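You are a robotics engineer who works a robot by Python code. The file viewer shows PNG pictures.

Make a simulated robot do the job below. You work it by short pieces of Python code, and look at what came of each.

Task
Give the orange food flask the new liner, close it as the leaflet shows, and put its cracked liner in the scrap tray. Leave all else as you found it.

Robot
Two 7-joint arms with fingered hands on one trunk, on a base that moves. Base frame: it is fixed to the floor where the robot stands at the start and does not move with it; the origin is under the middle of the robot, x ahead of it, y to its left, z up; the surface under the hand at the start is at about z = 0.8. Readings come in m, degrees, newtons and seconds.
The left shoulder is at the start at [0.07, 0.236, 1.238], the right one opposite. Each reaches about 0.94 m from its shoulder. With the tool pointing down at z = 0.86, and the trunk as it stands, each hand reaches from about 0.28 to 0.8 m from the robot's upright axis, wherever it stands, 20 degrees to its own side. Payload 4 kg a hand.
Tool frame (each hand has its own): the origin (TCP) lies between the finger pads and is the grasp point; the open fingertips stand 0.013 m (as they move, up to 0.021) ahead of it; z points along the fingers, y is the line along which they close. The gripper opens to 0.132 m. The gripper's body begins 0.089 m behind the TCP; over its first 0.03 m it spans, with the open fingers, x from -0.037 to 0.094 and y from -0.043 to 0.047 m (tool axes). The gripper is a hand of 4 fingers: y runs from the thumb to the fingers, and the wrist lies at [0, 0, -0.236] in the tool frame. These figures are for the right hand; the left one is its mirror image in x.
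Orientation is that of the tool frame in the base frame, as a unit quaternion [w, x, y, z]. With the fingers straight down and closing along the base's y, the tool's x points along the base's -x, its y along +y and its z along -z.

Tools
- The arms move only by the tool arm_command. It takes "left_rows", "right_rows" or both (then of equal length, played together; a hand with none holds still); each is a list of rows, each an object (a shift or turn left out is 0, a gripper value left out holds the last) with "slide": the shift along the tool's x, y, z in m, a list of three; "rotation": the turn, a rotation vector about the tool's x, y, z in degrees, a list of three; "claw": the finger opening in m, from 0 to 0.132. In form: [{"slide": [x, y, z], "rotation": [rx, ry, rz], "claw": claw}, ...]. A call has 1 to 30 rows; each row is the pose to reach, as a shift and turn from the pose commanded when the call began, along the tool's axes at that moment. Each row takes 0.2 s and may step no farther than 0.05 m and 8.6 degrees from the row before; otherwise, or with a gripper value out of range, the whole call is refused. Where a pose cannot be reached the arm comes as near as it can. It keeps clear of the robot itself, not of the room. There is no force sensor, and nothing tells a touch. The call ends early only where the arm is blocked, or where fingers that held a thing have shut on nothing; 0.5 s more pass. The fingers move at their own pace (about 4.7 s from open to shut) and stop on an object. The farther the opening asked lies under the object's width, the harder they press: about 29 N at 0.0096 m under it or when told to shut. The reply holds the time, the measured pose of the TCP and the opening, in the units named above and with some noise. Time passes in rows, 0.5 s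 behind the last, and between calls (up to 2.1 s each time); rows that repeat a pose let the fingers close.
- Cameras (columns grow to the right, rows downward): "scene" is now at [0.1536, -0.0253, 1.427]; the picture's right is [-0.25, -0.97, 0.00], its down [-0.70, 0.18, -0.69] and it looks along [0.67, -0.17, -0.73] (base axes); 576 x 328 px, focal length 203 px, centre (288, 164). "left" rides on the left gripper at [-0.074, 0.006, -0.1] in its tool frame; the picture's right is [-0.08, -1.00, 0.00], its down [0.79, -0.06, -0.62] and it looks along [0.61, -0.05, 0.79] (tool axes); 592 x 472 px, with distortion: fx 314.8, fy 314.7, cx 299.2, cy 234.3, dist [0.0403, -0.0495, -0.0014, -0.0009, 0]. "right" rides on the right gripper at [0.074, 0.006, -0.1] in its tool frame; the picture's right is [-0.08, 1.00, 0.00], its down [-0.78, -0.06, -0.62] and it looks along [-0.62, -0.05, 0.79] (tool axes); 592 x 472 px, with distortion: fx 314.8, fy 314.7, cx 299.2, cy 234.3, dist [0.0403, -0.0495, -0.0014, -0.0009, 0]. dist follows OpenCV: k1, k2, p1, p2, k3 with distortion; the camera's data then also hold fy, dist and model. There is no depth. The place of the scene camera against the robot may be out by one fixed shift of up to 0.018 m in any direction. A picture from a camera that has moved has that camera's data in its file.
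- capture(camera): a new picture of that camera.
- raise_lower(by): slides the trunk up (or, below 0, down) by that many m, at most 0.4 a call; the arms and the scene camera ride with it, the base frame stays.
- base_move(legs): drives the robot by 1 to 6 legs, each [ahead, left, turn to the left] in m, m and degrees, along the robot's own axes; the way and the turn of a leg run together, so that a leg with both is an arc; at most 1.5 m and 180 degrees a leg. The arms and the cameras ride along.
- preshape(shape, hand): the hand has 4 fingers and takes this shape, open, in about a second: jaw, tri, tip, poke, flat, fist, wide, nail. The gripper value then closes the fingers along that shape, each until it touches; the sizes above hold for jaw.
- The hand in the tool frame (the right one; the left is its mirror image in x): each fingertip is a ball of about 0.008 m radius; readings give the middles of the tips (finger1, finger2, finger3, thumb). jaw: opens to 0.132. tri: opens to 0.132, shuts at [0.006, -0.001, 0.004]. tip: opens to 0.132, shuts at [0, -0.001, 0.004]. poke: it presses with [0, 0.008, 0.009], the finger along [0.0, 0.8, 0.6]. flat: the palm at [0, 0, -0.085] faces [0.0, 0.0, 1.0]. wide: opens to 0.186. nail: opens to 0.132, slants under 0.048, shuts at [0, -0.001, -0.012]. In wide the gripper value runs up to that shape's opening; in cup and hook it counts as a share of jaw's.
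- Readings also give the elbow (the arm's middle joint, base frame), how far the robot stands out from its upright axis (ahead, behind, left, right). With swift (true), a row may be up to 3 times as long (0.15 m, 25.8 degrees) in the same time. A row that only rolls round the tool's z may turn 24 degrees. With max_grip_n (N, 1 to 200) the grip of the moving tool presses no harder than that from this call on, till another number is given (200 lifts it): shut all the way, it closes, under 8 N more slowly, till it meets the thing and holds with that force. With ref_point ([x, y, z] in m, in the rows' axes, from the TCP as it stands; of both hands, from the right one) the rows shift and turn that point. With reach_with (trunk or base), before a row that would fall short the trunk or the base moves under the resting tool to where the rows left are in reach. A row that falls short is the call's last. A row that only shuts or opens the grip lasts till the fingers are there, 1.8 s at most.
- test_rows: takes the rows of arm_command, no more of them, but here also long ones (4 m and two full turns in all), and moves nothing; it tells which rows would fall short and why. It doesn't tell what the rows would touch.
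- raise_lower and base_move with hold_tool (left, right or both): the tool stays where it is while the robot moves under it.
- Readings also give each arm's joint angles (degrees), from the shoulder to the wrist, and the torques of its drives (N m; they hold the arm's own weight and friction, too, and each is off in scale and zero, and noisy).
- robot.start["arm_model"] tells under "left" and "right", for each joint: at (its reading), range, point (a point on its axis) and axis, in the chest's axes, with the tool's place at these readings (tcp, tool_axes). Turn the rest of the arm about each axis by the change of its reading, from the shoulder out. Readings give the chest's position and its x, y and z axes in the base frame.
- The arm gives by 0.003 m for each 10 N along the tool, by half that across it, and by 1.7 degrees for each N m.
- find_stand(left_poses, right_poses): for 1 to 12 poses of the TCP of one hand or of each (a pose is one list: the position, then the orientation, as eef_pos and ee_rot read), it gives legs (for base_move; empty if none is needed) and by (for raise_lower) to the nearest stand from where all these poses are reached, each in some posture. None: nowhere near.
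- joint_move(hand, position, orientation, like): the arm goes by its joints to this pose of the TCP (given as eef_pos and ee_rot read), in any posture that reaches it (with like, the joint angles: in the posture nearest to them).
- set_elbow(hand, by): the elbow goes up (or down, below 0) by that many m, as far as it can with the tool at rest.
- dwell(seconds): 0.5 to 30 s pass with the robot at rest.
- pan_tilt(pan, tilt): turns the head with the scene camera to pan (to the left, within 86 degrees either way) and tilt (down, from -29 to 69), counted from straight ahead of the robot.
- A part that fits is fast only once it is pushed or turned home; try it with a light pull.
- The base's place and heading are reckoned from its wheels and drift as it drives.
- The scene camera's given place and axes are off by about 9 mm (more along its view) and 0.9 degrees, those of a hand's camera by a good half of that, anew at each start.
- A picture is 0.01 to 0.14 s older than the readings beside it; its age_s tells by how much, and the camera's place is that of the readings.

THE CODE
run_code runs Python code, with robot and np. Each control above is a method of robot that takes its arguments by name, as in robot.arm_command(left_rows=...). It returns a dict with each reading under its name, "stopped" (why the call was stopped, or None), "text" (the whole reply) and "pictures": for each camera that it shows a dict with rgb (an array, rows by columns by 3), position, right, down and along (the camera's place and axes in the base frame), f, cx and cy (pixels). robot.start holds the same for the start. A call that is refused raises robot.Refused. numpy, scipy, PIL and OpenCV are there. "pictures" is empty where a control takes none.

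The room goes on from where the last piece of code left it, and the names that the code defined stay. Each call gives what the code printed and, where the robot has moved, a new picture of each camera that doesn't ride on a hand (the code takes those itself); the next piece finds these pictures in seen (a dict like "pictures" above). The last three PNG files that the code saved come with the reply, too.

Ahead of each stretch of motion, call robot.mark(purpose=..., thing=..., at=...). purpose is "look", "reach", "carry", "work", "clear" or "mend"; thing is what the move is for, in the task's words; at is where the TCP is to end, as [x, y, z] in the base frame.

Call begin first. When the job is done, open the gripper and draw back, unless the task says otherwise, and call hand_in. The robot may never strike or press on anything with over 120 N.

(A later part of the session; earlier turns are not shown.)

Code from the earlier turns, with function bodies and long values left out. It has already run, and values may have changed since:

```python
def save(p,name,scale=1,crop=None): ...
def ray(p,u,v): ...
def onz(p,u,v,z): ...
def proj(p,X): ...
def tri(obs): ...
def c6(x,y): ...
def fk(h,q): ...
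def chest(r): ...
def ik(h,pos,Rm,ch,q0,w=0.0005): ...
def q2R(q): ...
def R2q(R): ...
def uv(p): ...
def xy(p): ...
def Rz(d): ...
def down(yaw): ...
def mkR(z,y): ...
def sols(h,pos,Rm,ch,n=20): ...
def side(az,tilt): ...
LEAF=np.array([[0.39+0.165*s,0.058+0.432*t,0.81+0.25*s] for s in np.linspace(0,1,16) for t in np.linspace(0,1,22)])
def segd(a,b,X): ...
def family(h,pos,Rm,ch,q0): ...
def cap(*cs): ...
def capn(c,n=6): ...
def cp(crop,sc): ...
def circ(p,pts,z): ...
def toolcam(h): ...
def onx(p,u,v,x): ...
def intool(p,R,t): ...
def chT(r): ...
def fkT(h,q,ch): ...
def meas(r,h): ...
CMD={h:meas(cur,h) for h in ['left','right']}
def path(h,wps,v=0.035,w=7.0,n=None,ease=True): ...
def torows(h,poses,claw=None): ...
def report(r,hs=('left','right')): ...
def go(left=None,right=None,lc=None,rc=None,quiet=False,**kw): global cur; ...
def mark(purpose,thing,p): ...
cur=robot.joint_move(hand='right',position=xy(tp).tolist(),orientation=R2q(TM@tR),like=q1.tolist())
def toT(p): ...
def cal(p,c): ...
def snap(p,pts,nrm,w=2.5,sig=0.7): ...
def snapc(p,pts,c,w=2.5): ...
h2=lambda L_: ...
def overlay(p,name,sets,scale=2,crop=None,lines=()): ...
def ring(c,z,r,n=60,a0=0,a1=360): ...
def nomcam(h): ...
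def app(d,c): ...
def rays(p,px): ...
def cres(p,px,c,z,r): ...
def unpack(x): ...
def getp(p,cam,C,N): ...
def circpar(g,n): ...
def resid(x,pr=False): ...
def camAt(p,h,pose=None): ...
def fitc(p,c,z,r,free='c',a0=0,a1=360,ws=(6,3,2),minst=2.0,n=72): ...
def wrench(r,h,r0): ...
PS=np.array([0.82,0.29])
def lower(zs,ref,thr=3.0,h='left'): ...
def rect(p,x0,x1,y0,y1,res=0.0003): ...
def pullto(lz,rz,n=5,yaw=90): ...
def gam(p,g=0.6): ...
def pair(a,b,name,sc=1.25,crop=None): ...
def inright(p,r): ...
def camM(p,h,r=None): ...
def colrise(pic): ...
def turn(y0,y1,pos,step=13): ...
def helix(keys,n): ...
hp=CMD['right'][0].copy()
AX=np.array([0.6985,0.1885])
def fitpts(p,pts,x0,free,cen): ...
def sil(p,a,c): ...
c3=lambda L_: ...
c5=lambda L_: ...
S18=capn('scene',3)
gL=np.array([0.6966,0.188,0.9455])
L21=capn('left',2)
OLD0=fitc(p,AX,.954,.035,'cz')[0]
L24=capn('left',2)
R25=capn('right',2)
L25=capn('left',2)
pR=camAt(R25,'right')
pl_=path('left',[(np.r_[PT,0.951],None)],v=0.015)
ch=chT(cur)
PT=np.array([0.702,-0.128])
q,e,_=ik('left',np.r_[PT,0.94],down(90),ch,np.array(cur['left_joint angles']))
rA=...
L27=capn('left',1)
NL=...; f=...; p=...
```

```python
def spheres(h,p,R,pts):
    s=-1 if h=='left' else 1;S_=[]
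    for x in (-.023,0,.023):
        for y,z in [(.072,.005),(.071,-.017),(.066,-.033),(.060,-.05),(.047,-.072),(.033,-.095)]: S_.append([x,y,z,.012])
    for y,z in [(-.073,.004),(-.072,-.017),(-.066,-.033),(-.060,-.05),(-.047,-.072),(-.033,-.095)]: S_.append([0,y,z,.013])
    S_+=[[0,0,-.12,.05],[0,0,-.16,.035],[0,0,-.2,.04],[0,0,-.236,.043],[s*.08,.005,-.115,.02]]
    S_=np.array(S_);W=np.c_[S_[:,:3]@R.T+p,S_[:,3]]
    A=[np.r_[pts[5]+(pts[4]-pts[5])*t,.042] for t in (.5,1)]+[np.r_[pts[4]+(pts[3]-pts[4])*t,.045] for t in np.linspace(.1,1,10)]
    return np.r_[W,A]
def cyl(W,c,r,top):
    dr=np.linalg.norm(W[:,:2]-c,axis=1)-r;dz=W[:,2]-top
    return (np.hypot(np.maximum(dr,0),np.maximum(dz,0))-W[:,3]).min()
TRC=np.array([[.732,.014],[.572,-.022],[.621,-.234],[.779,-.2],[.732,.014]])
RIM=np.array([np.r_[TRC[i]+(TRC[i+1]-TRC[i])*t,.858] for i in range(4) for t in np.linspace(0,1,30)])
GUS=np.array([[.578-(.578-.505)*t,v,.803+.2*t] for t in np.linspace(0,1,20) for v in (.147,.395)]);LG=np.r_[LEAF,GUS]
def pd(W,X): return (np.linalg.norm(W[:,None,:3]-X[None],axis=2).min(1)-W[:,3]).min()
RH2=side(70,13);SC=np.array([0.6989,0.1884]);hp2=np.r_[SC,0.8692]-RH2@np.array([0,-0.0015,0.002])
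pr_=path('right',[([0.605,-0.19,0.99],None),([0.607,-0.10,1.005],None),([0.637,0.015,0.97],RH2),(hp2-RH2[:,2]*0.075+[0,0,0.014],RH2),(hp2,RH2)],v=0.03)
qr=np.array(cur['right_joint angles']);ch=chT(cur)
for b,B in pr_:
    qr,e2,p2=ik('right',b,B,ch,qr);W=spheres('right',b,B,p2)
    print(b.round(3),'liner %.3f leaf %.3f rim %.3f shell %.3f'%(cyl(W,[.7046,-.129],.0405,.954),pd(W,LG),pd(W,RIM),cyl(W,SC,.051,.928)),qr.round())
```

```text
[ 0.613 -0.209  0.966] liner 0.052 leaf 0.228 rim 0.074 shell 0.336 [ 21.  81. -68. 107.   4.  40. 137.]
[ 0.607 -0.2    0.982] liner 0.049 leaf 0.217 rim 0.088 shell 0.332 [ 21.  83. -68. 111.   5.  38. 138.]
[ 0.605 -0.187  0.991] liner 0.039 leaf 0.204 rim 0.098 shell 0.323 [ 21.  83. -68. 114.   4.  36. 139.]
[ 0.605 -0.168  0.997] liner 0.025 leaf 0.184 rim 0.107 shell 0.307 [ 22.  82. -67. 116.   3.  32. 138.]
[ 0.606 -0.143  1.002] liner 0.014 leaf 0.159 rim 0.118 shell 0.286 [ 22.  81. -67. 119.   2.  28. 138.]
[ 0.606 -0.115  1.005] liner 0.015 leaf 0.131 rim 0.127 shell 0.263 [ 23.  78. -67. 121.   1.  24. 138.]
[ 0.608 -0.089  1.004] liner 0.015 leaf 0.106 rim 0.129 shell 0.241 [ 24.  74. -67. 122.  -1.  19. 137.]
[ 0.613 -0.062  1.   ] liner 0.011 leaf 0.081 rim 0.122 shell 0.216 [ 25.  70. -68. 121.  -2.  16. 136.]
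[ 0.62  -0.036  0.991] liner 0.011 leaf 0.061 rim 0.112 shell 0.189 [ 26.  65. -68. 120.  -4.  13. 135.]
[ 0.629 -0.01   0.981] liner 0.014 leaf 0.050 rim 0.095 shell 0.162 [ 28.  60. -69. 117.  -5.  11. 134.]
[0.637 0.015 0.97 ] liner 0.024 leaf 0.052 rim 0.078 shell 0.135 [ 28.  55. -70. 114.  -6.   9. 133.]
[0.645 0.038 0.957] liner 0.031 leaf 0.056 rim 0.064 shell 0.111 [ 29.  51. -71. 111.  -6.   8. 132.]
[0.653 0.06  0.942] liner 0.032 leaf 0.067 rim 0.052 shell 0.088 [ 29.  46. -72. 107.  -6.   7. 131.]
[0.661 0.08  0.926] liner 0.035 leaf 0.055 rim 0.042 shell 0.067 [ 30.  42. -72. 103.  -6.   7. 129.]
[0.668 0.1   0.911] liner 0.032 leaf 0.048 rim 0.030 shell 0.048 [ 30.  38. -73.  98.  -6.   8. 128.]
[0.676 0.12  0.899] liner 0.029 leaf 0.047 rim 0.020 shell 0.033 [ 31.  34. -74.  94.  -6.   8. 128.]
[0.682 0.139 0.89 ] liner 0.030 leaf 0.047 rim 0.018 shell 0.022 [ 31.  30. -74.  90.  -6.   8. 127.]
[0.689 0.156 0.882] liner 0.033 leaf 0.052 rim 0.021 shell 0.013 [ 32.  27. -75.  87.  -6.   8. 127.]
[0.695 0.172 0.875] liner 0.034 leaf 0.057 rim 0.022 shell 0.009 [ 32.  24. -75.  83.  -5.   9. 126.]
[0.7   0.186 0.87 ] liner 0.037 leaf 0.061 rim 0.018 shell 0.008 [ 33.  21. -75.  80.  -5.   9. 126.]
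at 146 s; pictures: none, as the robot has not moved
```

```python
pr_=path('right',[([0.598,-0.19,0.992],None),([0.596,-0.10,1.012],None),([0.628,0.015,0.978],RH2),(hp2-RH2[:,2]*0.075+[0,0,0.016],RH2),(hp2,RH2)],v=0.03)
qr=np.array(cur['right_joint angles']);M_=[]
for b,B in pr_:
    qr,e2,p2=ik('right',b,B,ch,qr);W=spheres('right',b,B,p2);M_.append([cyl(W,[.7046,-.129],.0405,.954),pd(W,LG),pd(W,RIM),cyl(W,SC,.051,.928)])
M_=np.min(M_,0);print(M_)
if M_[:3].min()>0.015:
    mark('reach','new liner (right hand returns to hold the shell)',np.r_[NL,0.94])
    go(left=path('left',[(np.r_[NL+[0.001,-0.03],1.0],None),(np.r_[NL,0.98],None)],n=16),right=pr_,lc=0.104,rc=0.128)
    if not cur['stopped']:
        hp=hp2;RH=RH2
        R29=capn('right',2);pR=camAt(R29,'right');f=fitc(pR,SC,.9278,.045,'cz',ws=(8,4,2))[0];print('lip R',f)
        L29=capn('left',3);p=camAt(L29,'left');sets=[]
        for n,z,rad in [('out',.949,.0402),('in',.949,.035)]:
            f,px=fitc(p,NL,z,rad,'cz',ws=(5,3,2));print(n,f,len(px));sets.append(px)
        overlay(gam(p,.8),'l.png',sets,3,(130,0,480,320)); overlay(gam(pR,.8),'r.png',[proj(pR,ring(SC,.927,.045))],1.5)
```

```text
[0.0207 0.0402 0.0178 0.0075]
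t 151.0 stopped None chest [0.1853, -0.0323, 1.3339]
left pos [0.6823 0.3534 0.9782] err [-0.0004  0.0015 -0.0018] rot err [ 0.02 -0.16  0.17] open 0.1048
   q [111.4, 52.2, -127.8, 106.1, -66.6, 6.6, -39.1] tau [18.21, -3.94, 8.77, -0.48, -0.08, 0.05, -0.08] 
   tips [[-0.0235, 0.0588, 0.0057], [0.0003, 0.0599, 0.0065], [0.0228, 0.0603, 0.0049], [0.0002, -0.0619, 0.003]]
right pos [0.6983 0.1865 0.8716] err [-0.0014  0.0005  0.002 ] rot err [-0.13  0.27 -0.29] open 0.1277
   q [32.6, 22.3, -75.9, 81.7, -4.5, 8.2, 126.2] tau [15.93, -0.42, 7.44, 7.36, 1.07, 0.93, -0.06] 
   tips [[0.0233, 0.072, 0.005], [-0.0002, 0.0724, 0.0055], [-0.0232, 0.072, 0.0054], [-0.0001, -0.0743, 0.0029]]
lip R [0.6983 0.1878 0.9267 0.045 ]
out [0.6822 0.3504 0.9475 0.0402] 15
in [0.6814 0.3586 0.9597 0.035 ] 15
at 151 s; pictures: scene, l.png, r.png
```

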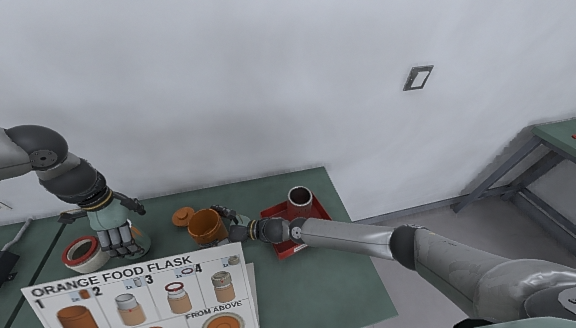

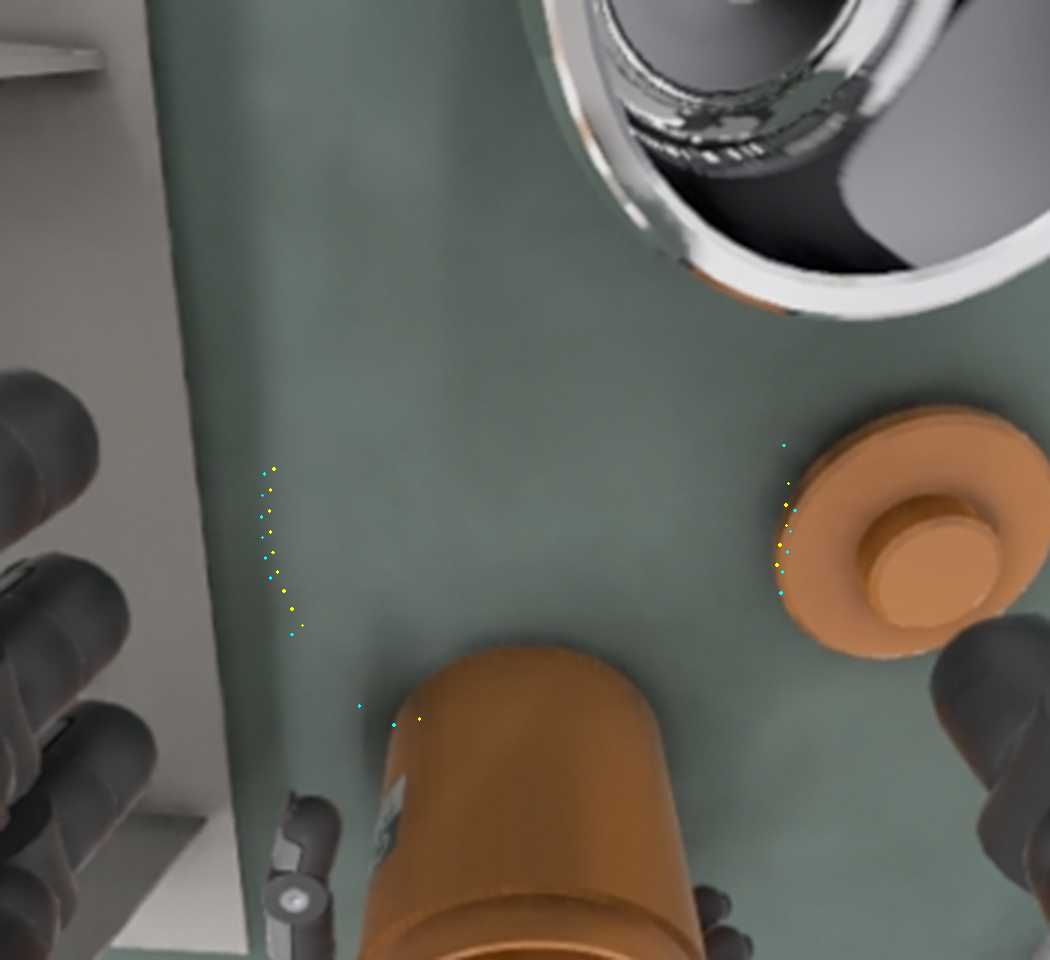

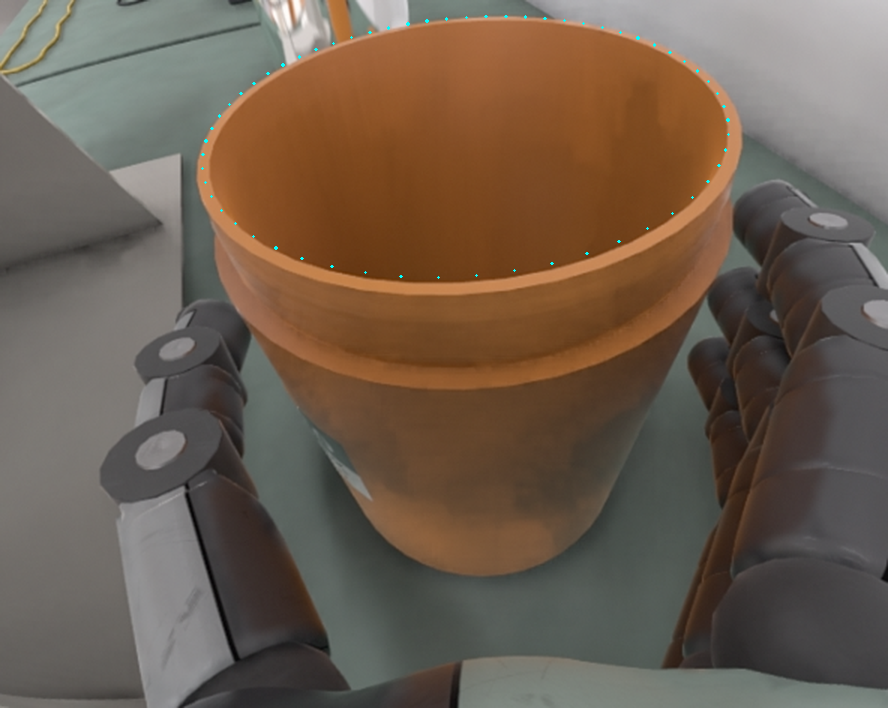

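```python
S29=capn('scene',4)
save(gam(L29,.8),'l.png',2)
pair(S18,S29,'s.png',5,(55,165,215,290))
p=camAt(L29,'left')
outer=c3([(545,10),(560,80),(600,175),(660,250),(780,312),(860,320),(950,305),(1040,262)])
inner=c3([(640,150),(700,220),(790,263),(860,273),(950,260),(1040,217)])
print(fitpts(p,outer,[.73,.42,.949,.0402],[0,1],(410,0)),fitpts(p,outer,[.73,.42,.949,.0402],[0,1,2],(410,0)),fitpts(p,inner,[.73,.42,.949,.035],[0,1],(410,0)))
print('stopper',fitc(p,PS,.823,.041,'c',ws=(4,2))[0])
print(cur['text'])
```

```text
(array([0.7172, 0.4286, 0.949 , 0.0402]), np.float64(1.0)) (array([0.7169, 0.429 , 0.9503, 0.0402]), np.float64(0.8)) (array([0.7173, 0.4284, 0.949 , 0.035 ]), np.float64(0.3))
stopper [0.8249 0.2901 0.823  0.041 ]
clock: 151.0
left_eef_pos: [0.7558, 0.1385, 0.9782]
left_ee_rot: [0.001, -0.596, 0.803, -0.001]
left_opening: 0.1048
left_shape: jaw
left_fingertips: [[-0.0235, 0.0588, 0.0057], [0.0003, 0.0599, 0.0065], [0.0228, 0.0603, 0.0049], [0.0002, -0.0619, 0.003]]
left_joint angles: [111.4, 52.2, -127.8, 106.1, -66.6, 6.6, -39.1]
left_joint torques: [18.21, -3.94, 8.77, -0.48, -0.08, 0.05, -0.08]
left_elbow: [0.6049, 0.3604, 1.4018]
right_eef_pos: [0.7223, -0.0258, 0.8716]
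right_ee_rot: [-0.277, 0.703, 0.347, 0.556]
right_opening: 0.1277
right_shape: jaw
right_fingertips: [[0.0233, 0.072, 0.005], [-0.0002, 0.0724, 0.0055], [-0.0232, 0.072, 0.0054], [-0.0001, -0.0743, 0.0029]]
right_joint angles: [32.6, 22.3, -75.9, 81.7, -4.5, 8.2, 126.2]
right_joint torques: [15.93, -0.42, 7.44, 7.36, 1.07, 0.93, -0.06]
right_elbow: [0.3278, -0.4316, 1.0584]
left joints allow a turn about the tool's z of: [130.0, -210.0]
right joints allow a turn about the tool's z of: [90.0, -340.0]
trunk travel left (down, up): [-0.813, 0.127]
robot x, y, heading: [0.1799, -0.0328, -16.6]
stands out: [0.6, 0.288, 0.579, 0.416]
chest position: [0.1853, -0.0323, 1.3339]
chest axes: [[0.958, -0.2869, -0.0034], [0.2869, 0.958, -0.0008], [0.0035, -0.0002, 1.0]]
head pan, tilt: [-14.2, 46.4]
at 151 s; pictures: l.png, s.png
```

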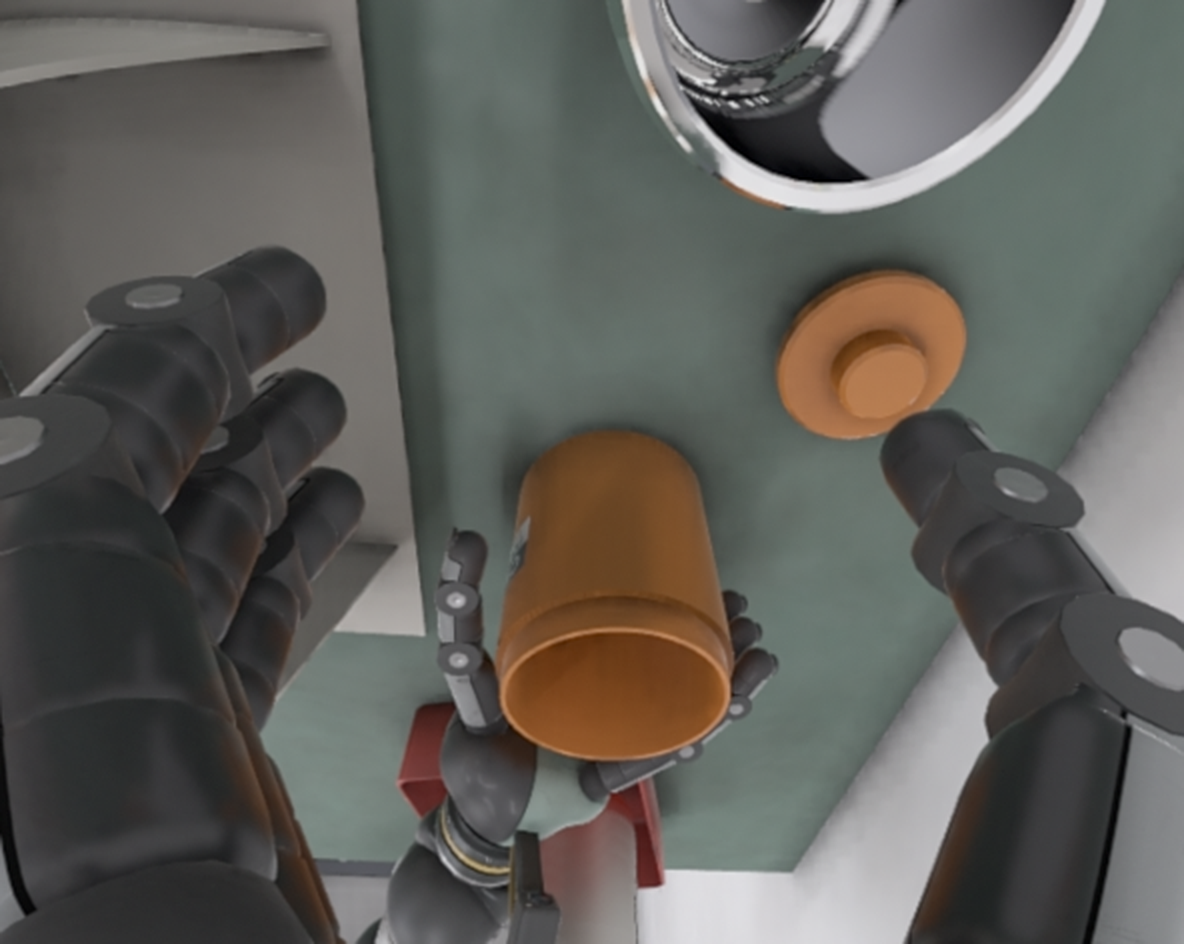

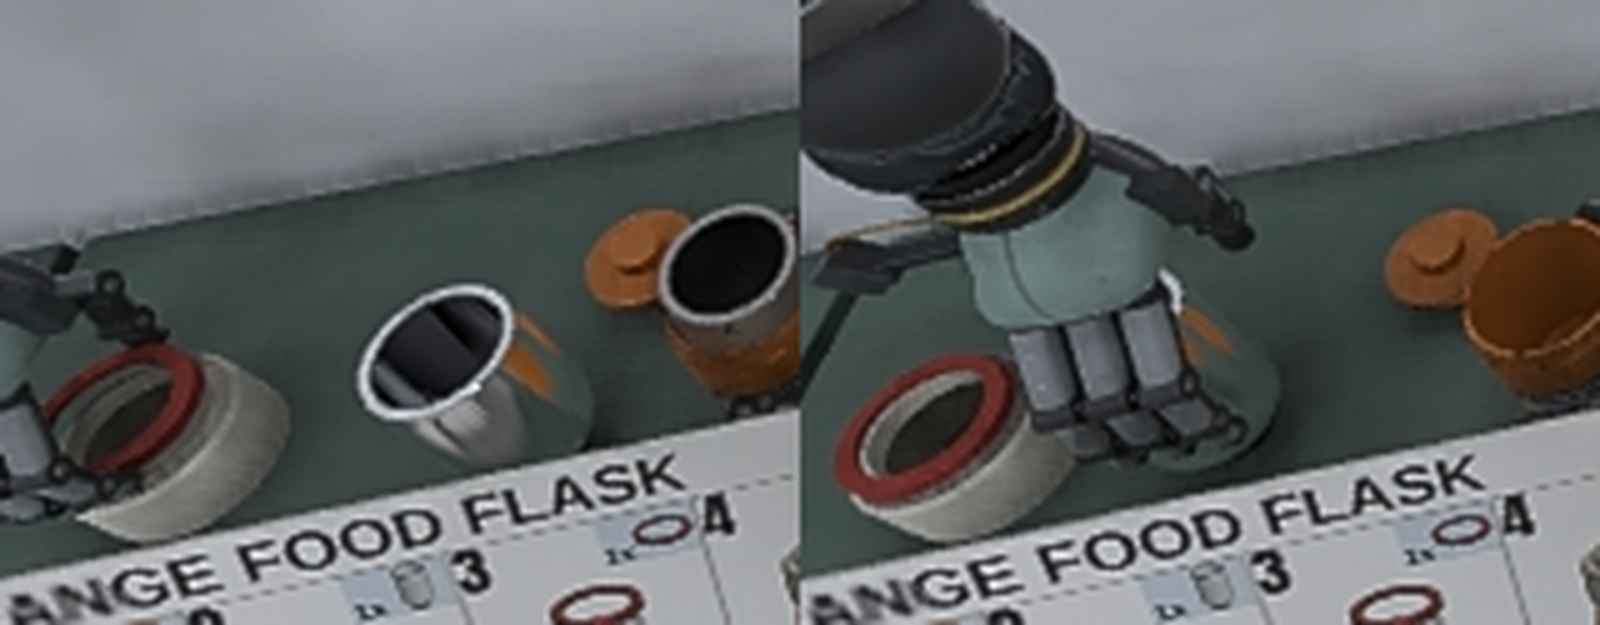

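```python
NL=np.array([0.7172,0.4286])
mark('reach','new liner',np.r_[NL,0.94])
hp=hp+[-0.0004,-0.0004,-0.001]
go(left=path('left',[(np.r_[NL,0.98],None)],n=7),right=path('right',[(hp,None)],n=7),rc=0.0,max_grip_n=25)
L30=capn('left',3);p=camAt(L30,'left');sets=[]
for n,z,rad in [('out',.949,.0402),('in',.949,.035)]:
    f,px=fitc(p,NL,z,rad,'cz',ws=(5,3,2));print(n,f,len(px));sets.append(px)
overlay(gam(p,.8),'l.png',sets,2)
R30=capn('right',2);pR=camAt(R30,'right');f=fitc(pR,SC,.927,.045,'cz',ws=(6,3,2))[0];print('lip R',f)
```

```text
t 153.0 stopped None chest [0.1854, -0.032, 1.3338]
left pos [0.7163 0.4296 0.9802] err [-0.0009  0.001   0.0002] rot err [-0.07 -0.09  0.17] open 0.1048
   q [109.1, 55.2, -126.2, 92.3, -69.0, 9.8, -54.6] tau [18.77, -3.86, 9.2, -1.1, -0.03, -0.02, -0.03] 
   tips [[-0.0235, 0.0588, 0.0057], [0.0003, 0.0599, 0.0065], [0.0228, 0.0603, 0.0049], [0.0002, -0.0619, 0.003]]
right pos [0.6983 0.1864 0.869 ] err [-0.0009  0.0008  0.0004] rot err [-0.2   0.21 -0.36] open 0.0971
   q [32.5, 22.2, -75.9, 81.4, -4.5, 8.4, 126.0] tau [15.7, -1.02, 7.11, 7.0, 0.9, 0.79, 0.0] 
   tips [[0.0227, 0.0533, 0.0056], [-0.0002, 0.0542, 0.005], [-0.0231, 0.0566, 0.0043], [-0.0002, -0.0627, 0.004]]
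out [0.7167 0.4269 0.9464 0.0402] 65
in [0.7165 0.4288 0.9483 0.035 ] 60
lip R [0.6969 0.1867 0.9277 0.045 ]
at 153 s; pictures: scene, l.png
```

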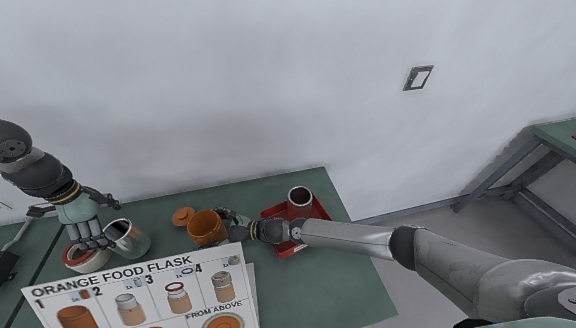

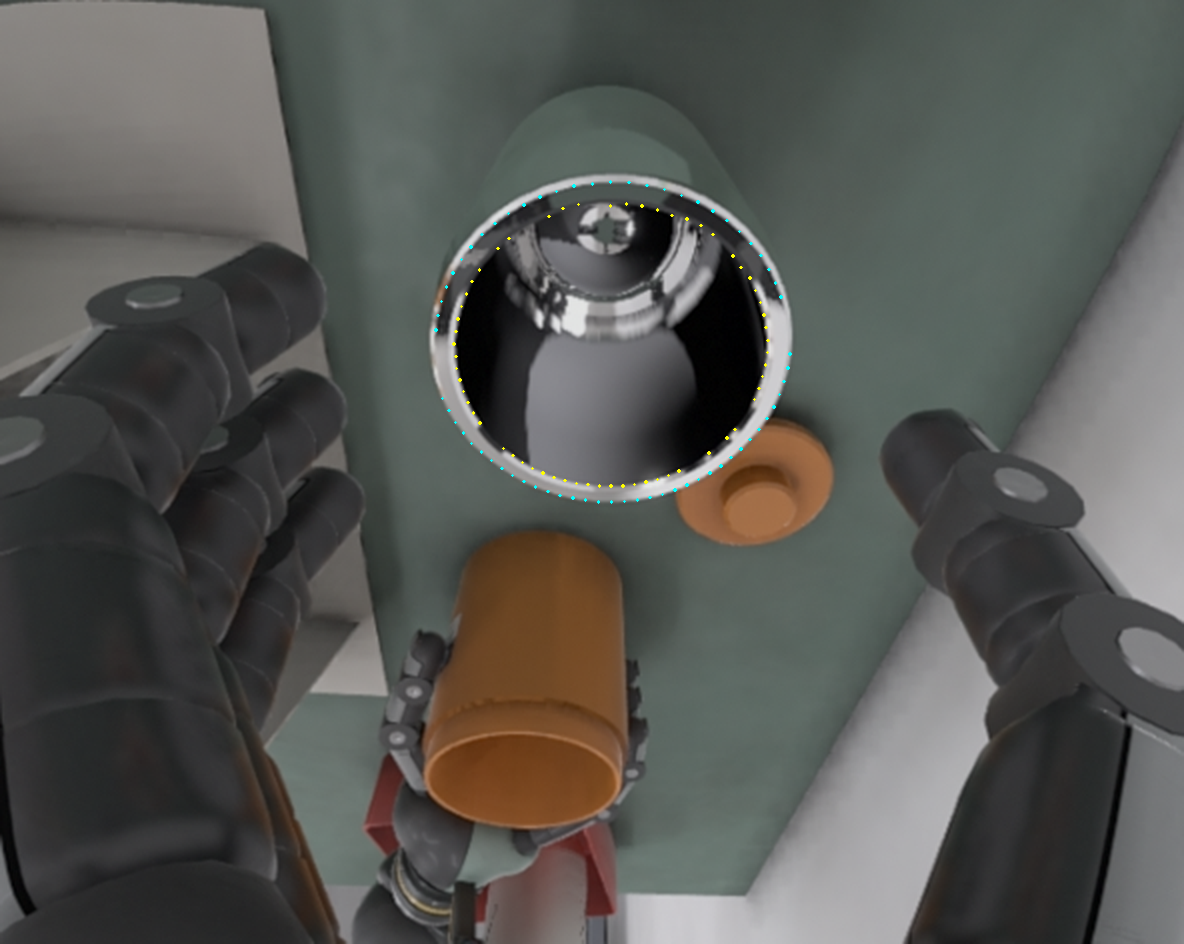

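```python
NL=np.array([0.7165,0.4288]);gN=np.array([0.7152,0.4294,0.9395])
mark('reach','new liner',gN)
go(left=path('left',[(gN,None)],n=6),lc=0.096);rA=cur
L31=capn('left',2);f,px=fitc(camAt(L31,'left'),NL,.949,.035,'cz',ws=(5,3,2));print(f,len(px))
if len(px)>45 and np.linalg.norm(f[:2]-gN[:2])<0.004:
    go(left=[CMD['left']],lc=0.0,max_grip_n=12)
    L32=capn('left',2);f,px=fitc(camAt(L32,'left'),NL,.949,.035,'cz',ws=(5,3,2));print(f,len(px),wrench(cur,'left',rA))
    R32=capn('right',2);print('lip R',fitc(camAt(R32,'right'),SC,.9275,.045,'cz',ws=(6,3,2))[0]);report(cur,['right'])
    if 0.068<cur['left_opening']<0.078:
        offN=f[:3]-gN
        over=np.r_[np.array([0.6975,0.1875])-offN[:2],1.080]
        mark('carry','new liner (into the shell)',np.r_[over[:2],0.945])
        go(left=path('left',[(gN+[0,0,0.04],None),([0.712,0.385,1.065],None),([0.703,0.28,1.097],None),(over+[0,0.015,0.014],None),(over,None)],v=0.024));rA=cur
        L33=capn('left',2);R33=capn('right',2)
        f,px=fitc(camAt(L33,'left'),over[:2]+offN[:2],1.08+offN[2],.035,'cz',ws=(5,3,2));print(f,len(px))
        save(gam(L33,.8),'l.png',1.5);save(gam(R33,.8),'r.png',2)
```

```text
t 154.7 stopped None chest [0.1855, -0.0318, 1.3335]
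left pos [0.7156 0.4302 0.939 ] err [ 0.0004  0.0008 -0.0005] rot err [-0.14 -0.18  0.17] open 0.0948
   q [102.5, 55.0, -124.3, 90.3, -65.7, 6.8, -55.5] tau [19.7, -2.52, 8.41, -0.53, -0.17, 0.14, -0.01] 
   tips [[-0.0226, 0.0556, 0.0051], [-0.0002, 0.0556, 0.0042], [0.023, 0.0555, 0.005], [-0.0004, -0.0569, 0.0038]]
[0.7156 0.4289 0.9499 0.035 ] 60
t 156.7 stopped None chest [0.1855, -0.0319, 1.3336]
left pos [0.7156 0.4301 0.9391] err [ 0.0004  0.0007 -0.0004] rot err [-0.14 -0.18  0.17] open 0.0731
   q [102.6, 55.1, -124.3, 90.3, -65.7, 6.8, -55.5] tau [19.3, -2.49, 8.64, -0.68, -0.01, 0.0, -0.02] 
   tips [[-0.0229, 0.0406, 0.0046], [-0.0003, 0.0471, 0.0044], [0.0234, 0.0413, 0.0056], [-0.0001, -0.0496, 0.0027]]
[0.716  0.4291 0.9497 0.035 ] 61 (array([-0.7, -0.1,  1.1]), array([-0.01,  0.02,  0.01]))
lip R [0.6975 0.1882 0.9271 0.045 ]
t 156.7 stopped None chest [0.1855, -0.0319, 1.3336]
right pos [0.6987 0.1865 0.869 ] err [-0.0005  0.0009  0.0004] rot err [-0.14  0.17 -0.17] open 0.0925
   q [32.5, 22.2, -75.9, 81.4, -4.5, 8.4, 126.1] tau [15.99, -0.17, 7.28, 7.51, 1.11, 0.88, -0.03] 
   tips [[0.0229, 0.0534, 0.0059], [-0.0001, 0.0528, 0.0059], [-0.0233, 0.0541, 0.0049], [0.0005, -0.0597, 0.0042]]
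t 160.9 stopped None chest [0.1847, -0.0333, 1.3353]
left pos [0.6969 0.1891 1.0796] err [ 0.0002  0.0013 -0.0004] rot err [ 0.02 -0.16  0.17] open 0.073
   q [117.7, 31.5, -117.4, 106.8, -71.5, 18.6, -17.4] tau [21.66, -1.11, 9.35, -2.59, -0.02, 0.01, -0.06] 
   tips [[-0.0229, 0.0406, 0.0046], [-0.0003, 0.0471, 0.0044], [0.0234, 0.0413, 0.0056], [-0.0001, -0.0496, 0.0027]]
[0.6978 0.1873 1.09   0.035 ] 53
at 161 s; pictures: scene, l.png, r.png
```

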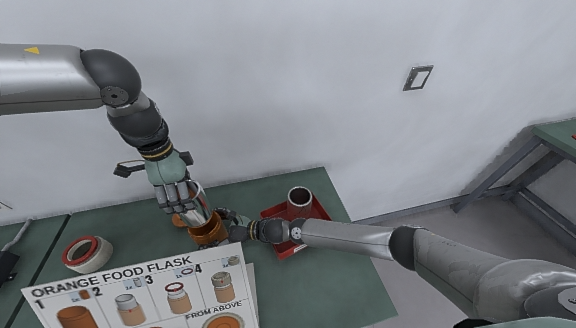

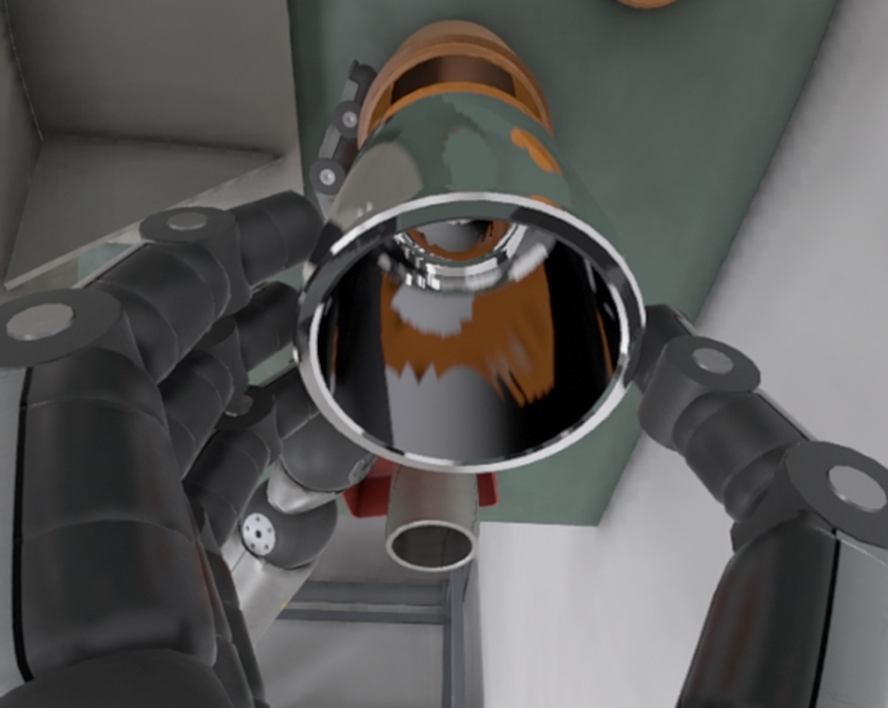

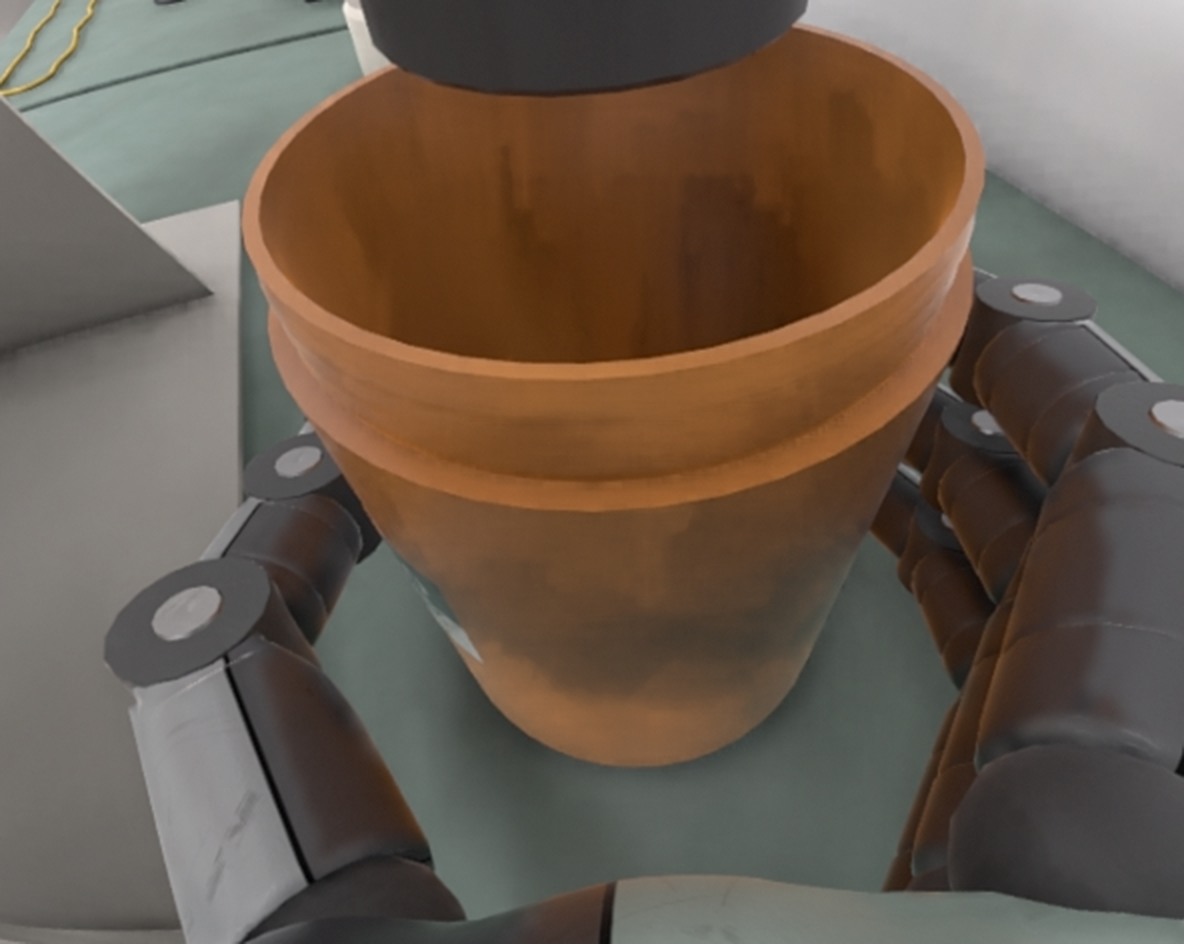

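```python
pR=camAt(R33,'right')
lip=fitc(pR,SC,.9275,.045,'cz',ws=(6,3,2))[0];print('lip',lip,'bottom',fitc(pR,SC,.803,.051,'cz',212,290,ws=(6,3,2))[0])
pts=[(382,55),(425,78),(480,92),(545,97),(620,91),(700,73),(770,44),(798,22)]
foot=fitpts(pR,pts,[.699,.1885,.944,.0237],[0,1,2],(290,-5));print('foot',foot,fitpts(pR,pts,[.699,.1885,.9412,.0237],[0,1],(290,-5)))
p=camAt(L33,'left');f,px=fitc(p,AX,.928,.045,'c',25,155,ws=(3,2));print('lip L',f)
p0=camAt(L24,'left',(np.array([0.6962,0.1888,1.082]),down(90)));print('lip L old',fitc(p0,AX,.928,.045,'c',25,155,ws=(3,2))[0])
overlay(gam(p,.8),'l.png',[px],5,(210,0,400,130))
```

```text
lip [0.6975 0.1883 0.9269 0.045 ] bottom [0.6981 0.1885 0.8051 0.051 ]
foot (array([0.6964, 0.1868, 0.9417, 0.0237]), np.float64(1.1)) (array([0.6967, 0.1879, 0.9412, 0.0237]), np.float64(1.2))
lip L [0.6967 0.1875 0.928  0.045 ]
lip L old [0.6998 0.1875 0.928  0.045 ]
at 161 s; pictures: l.png
```

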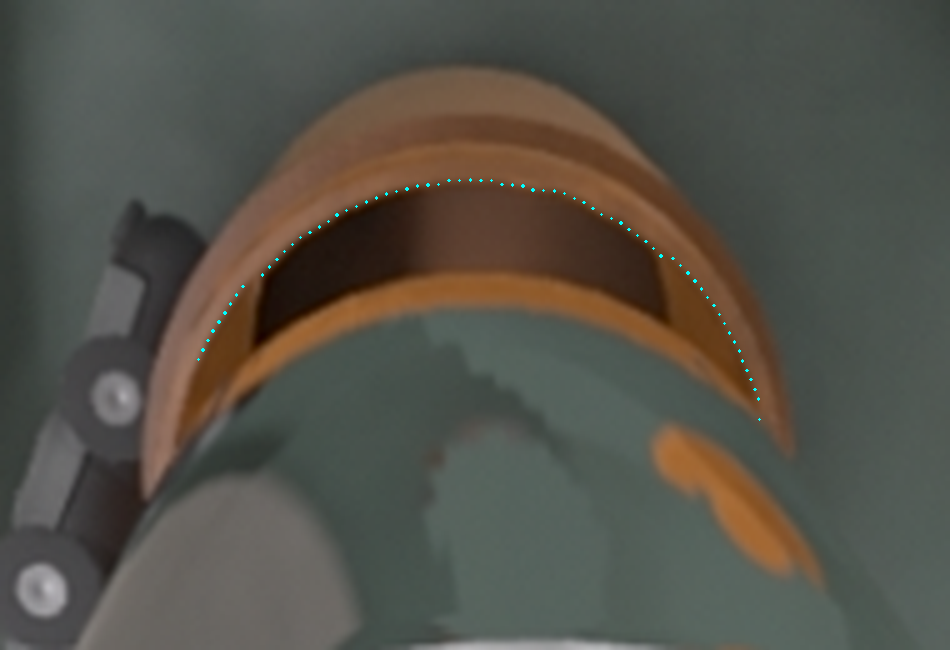

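```python
tgt=CMD['left'][0][:2]+[0.0007,0.0008]
mark('carry','new liner (into the shell)',np.r_[tgt,0.945])
go(left=path('left',[(np.r_[tgt,1.06],None),(np.r_[tgt,0.952],None)],v=0.016));rA=cur
def centring(Lp,Rp):
    p=camAt(Lp,'left');a,px1=fitc(p,CMD['left'][0][:2]+offN[:2],CMD['left'][0][2]+offN[2],.035,'cz',ws=(5,3,2))
    b,px2=fitc(p,[.6975,.1878],.928,.045,'c',30,150,ws=(3,2))
    print('L: liner top',a,'lip',b)
    pR=camAt(Rp,'right');lip=fitc(pR,[.6975,.1883],.927,.045,'cz',170,330,ws=(3,2))[0];print('R lip',lip)
    overlay(gam(p,.8),'l.png',[px1,px2],3,(130,0,480,340))
    overlay(gam(pR,.8),'r.png',[proj(pR,ring(lip[:2],z,.0402,120)) for z in (.92,.935,.945)],2)
L34=capn('left',2);R34=capn('right',2);centring(L34,R34)
p=camAt(L21,'left',(gL,down(90)));print('old liner',OLD0,'old lip',fitc(p,[.6985,.1878],.928,.045,'c',30,150,ws=(3,2))[0])
```

```text
t 163.5 stopped None chest [0.1852, -0.0328, 1.3335]
left pos [0.6982 0.1891 0.9509] err [ 0.0009  0.0005 -0.0011] rot err [ 0.02 -0.16  0.17] open 0.073
   q [104.4, 29.0, -123.5, 102.6, -61.6, 6.5, -18.5] tau [22.32, -0.17, 9.14, -1.02, -0.06, 0.0, -0.02] 
   tips [[-0.0229, 0.0406, 0.0046], [-0.0003, 0.0471, 0.0044], [0.0234, 0.0413, 0.0056], [-0.0001, -0.0496, 0.0027]]
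L: liner top [0.6984 0.1881 0.962  0.035 ] lip [0.6969 0.1883 0.928  0.045 ]
R lip [0.6974 0.1884 0.9268 0.045 ]
old liner [0.6976 0.1869 0.955  0.035 ] old lip [0.6978 0.1869 0.928  0.045 ]
at 163 s; pictures: scene, l.png, r.png
```

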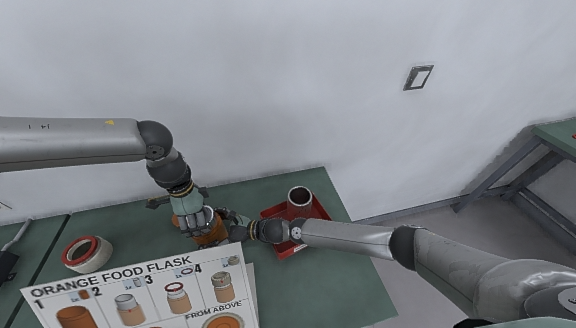

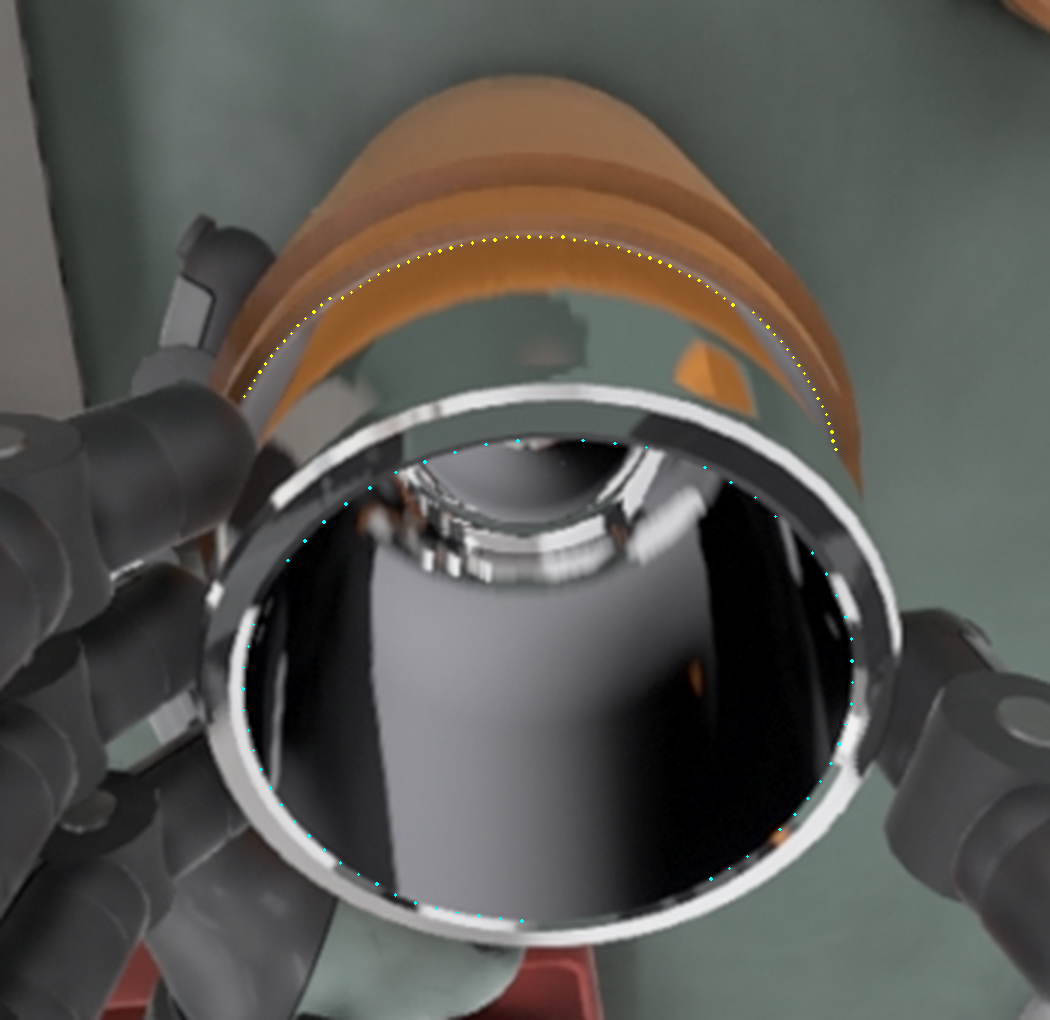

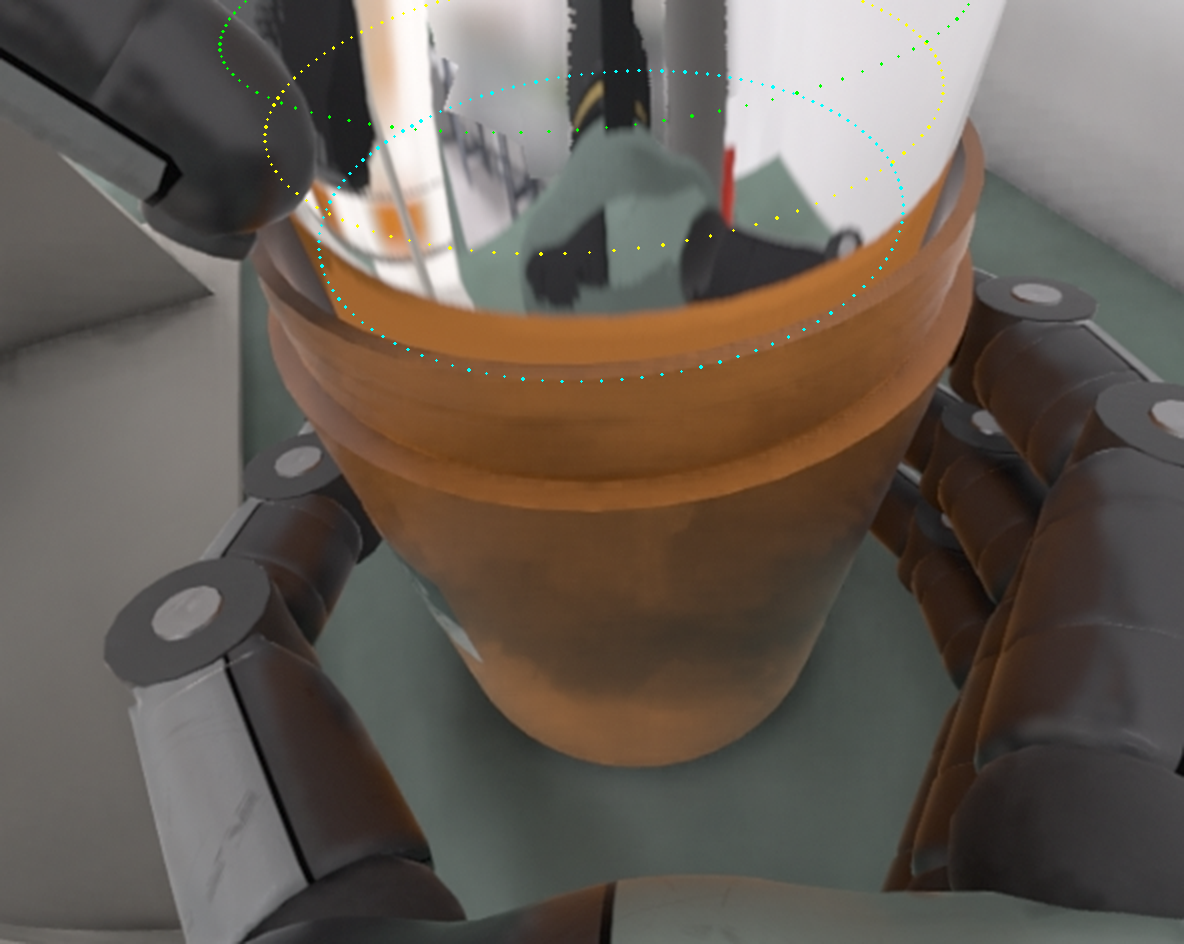

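```python
tgt=tgt+[-0.0007,0.0001]
go(left=path('left',[(np.r_[tgt,0.946],None)],n=3),quiet=True);print(wrench(cur,'left',rA))
ok=lower([0.9435,0.9418,0.940],rA,4.5)
if ok:
    mark('clear','new liner',np.r_[tgt,0.99])
    go(left=[CMD['left']],lc=0.104,quiet=True)
    L35=capn('left',2);R35=capn('right',2);centring(L35,R35)
```

```text
(array([-0.4,  1. ,  0.9]), array([-0.25, -0.21,  0.08]))
z 0.9435 F [-0.4 -0.1  1.3] M [ 0.04 -0.05  0.06] err [0.0011 0.0008 0.0012]
z 0.9418 F [-1.1  2.1  6.3] M [-0.44 -0.15  0.03] err [0.001  0.0004 0.0025]
L: liner top [0.6973 0.1887 0.9539 0.035 ] lip [0.6969 0.188  0.928  0.045 ]
R lip [0.6974 0.1884 0.9268 0.045 ]
at 167 s; pictures: scene, l.png, r.png
```

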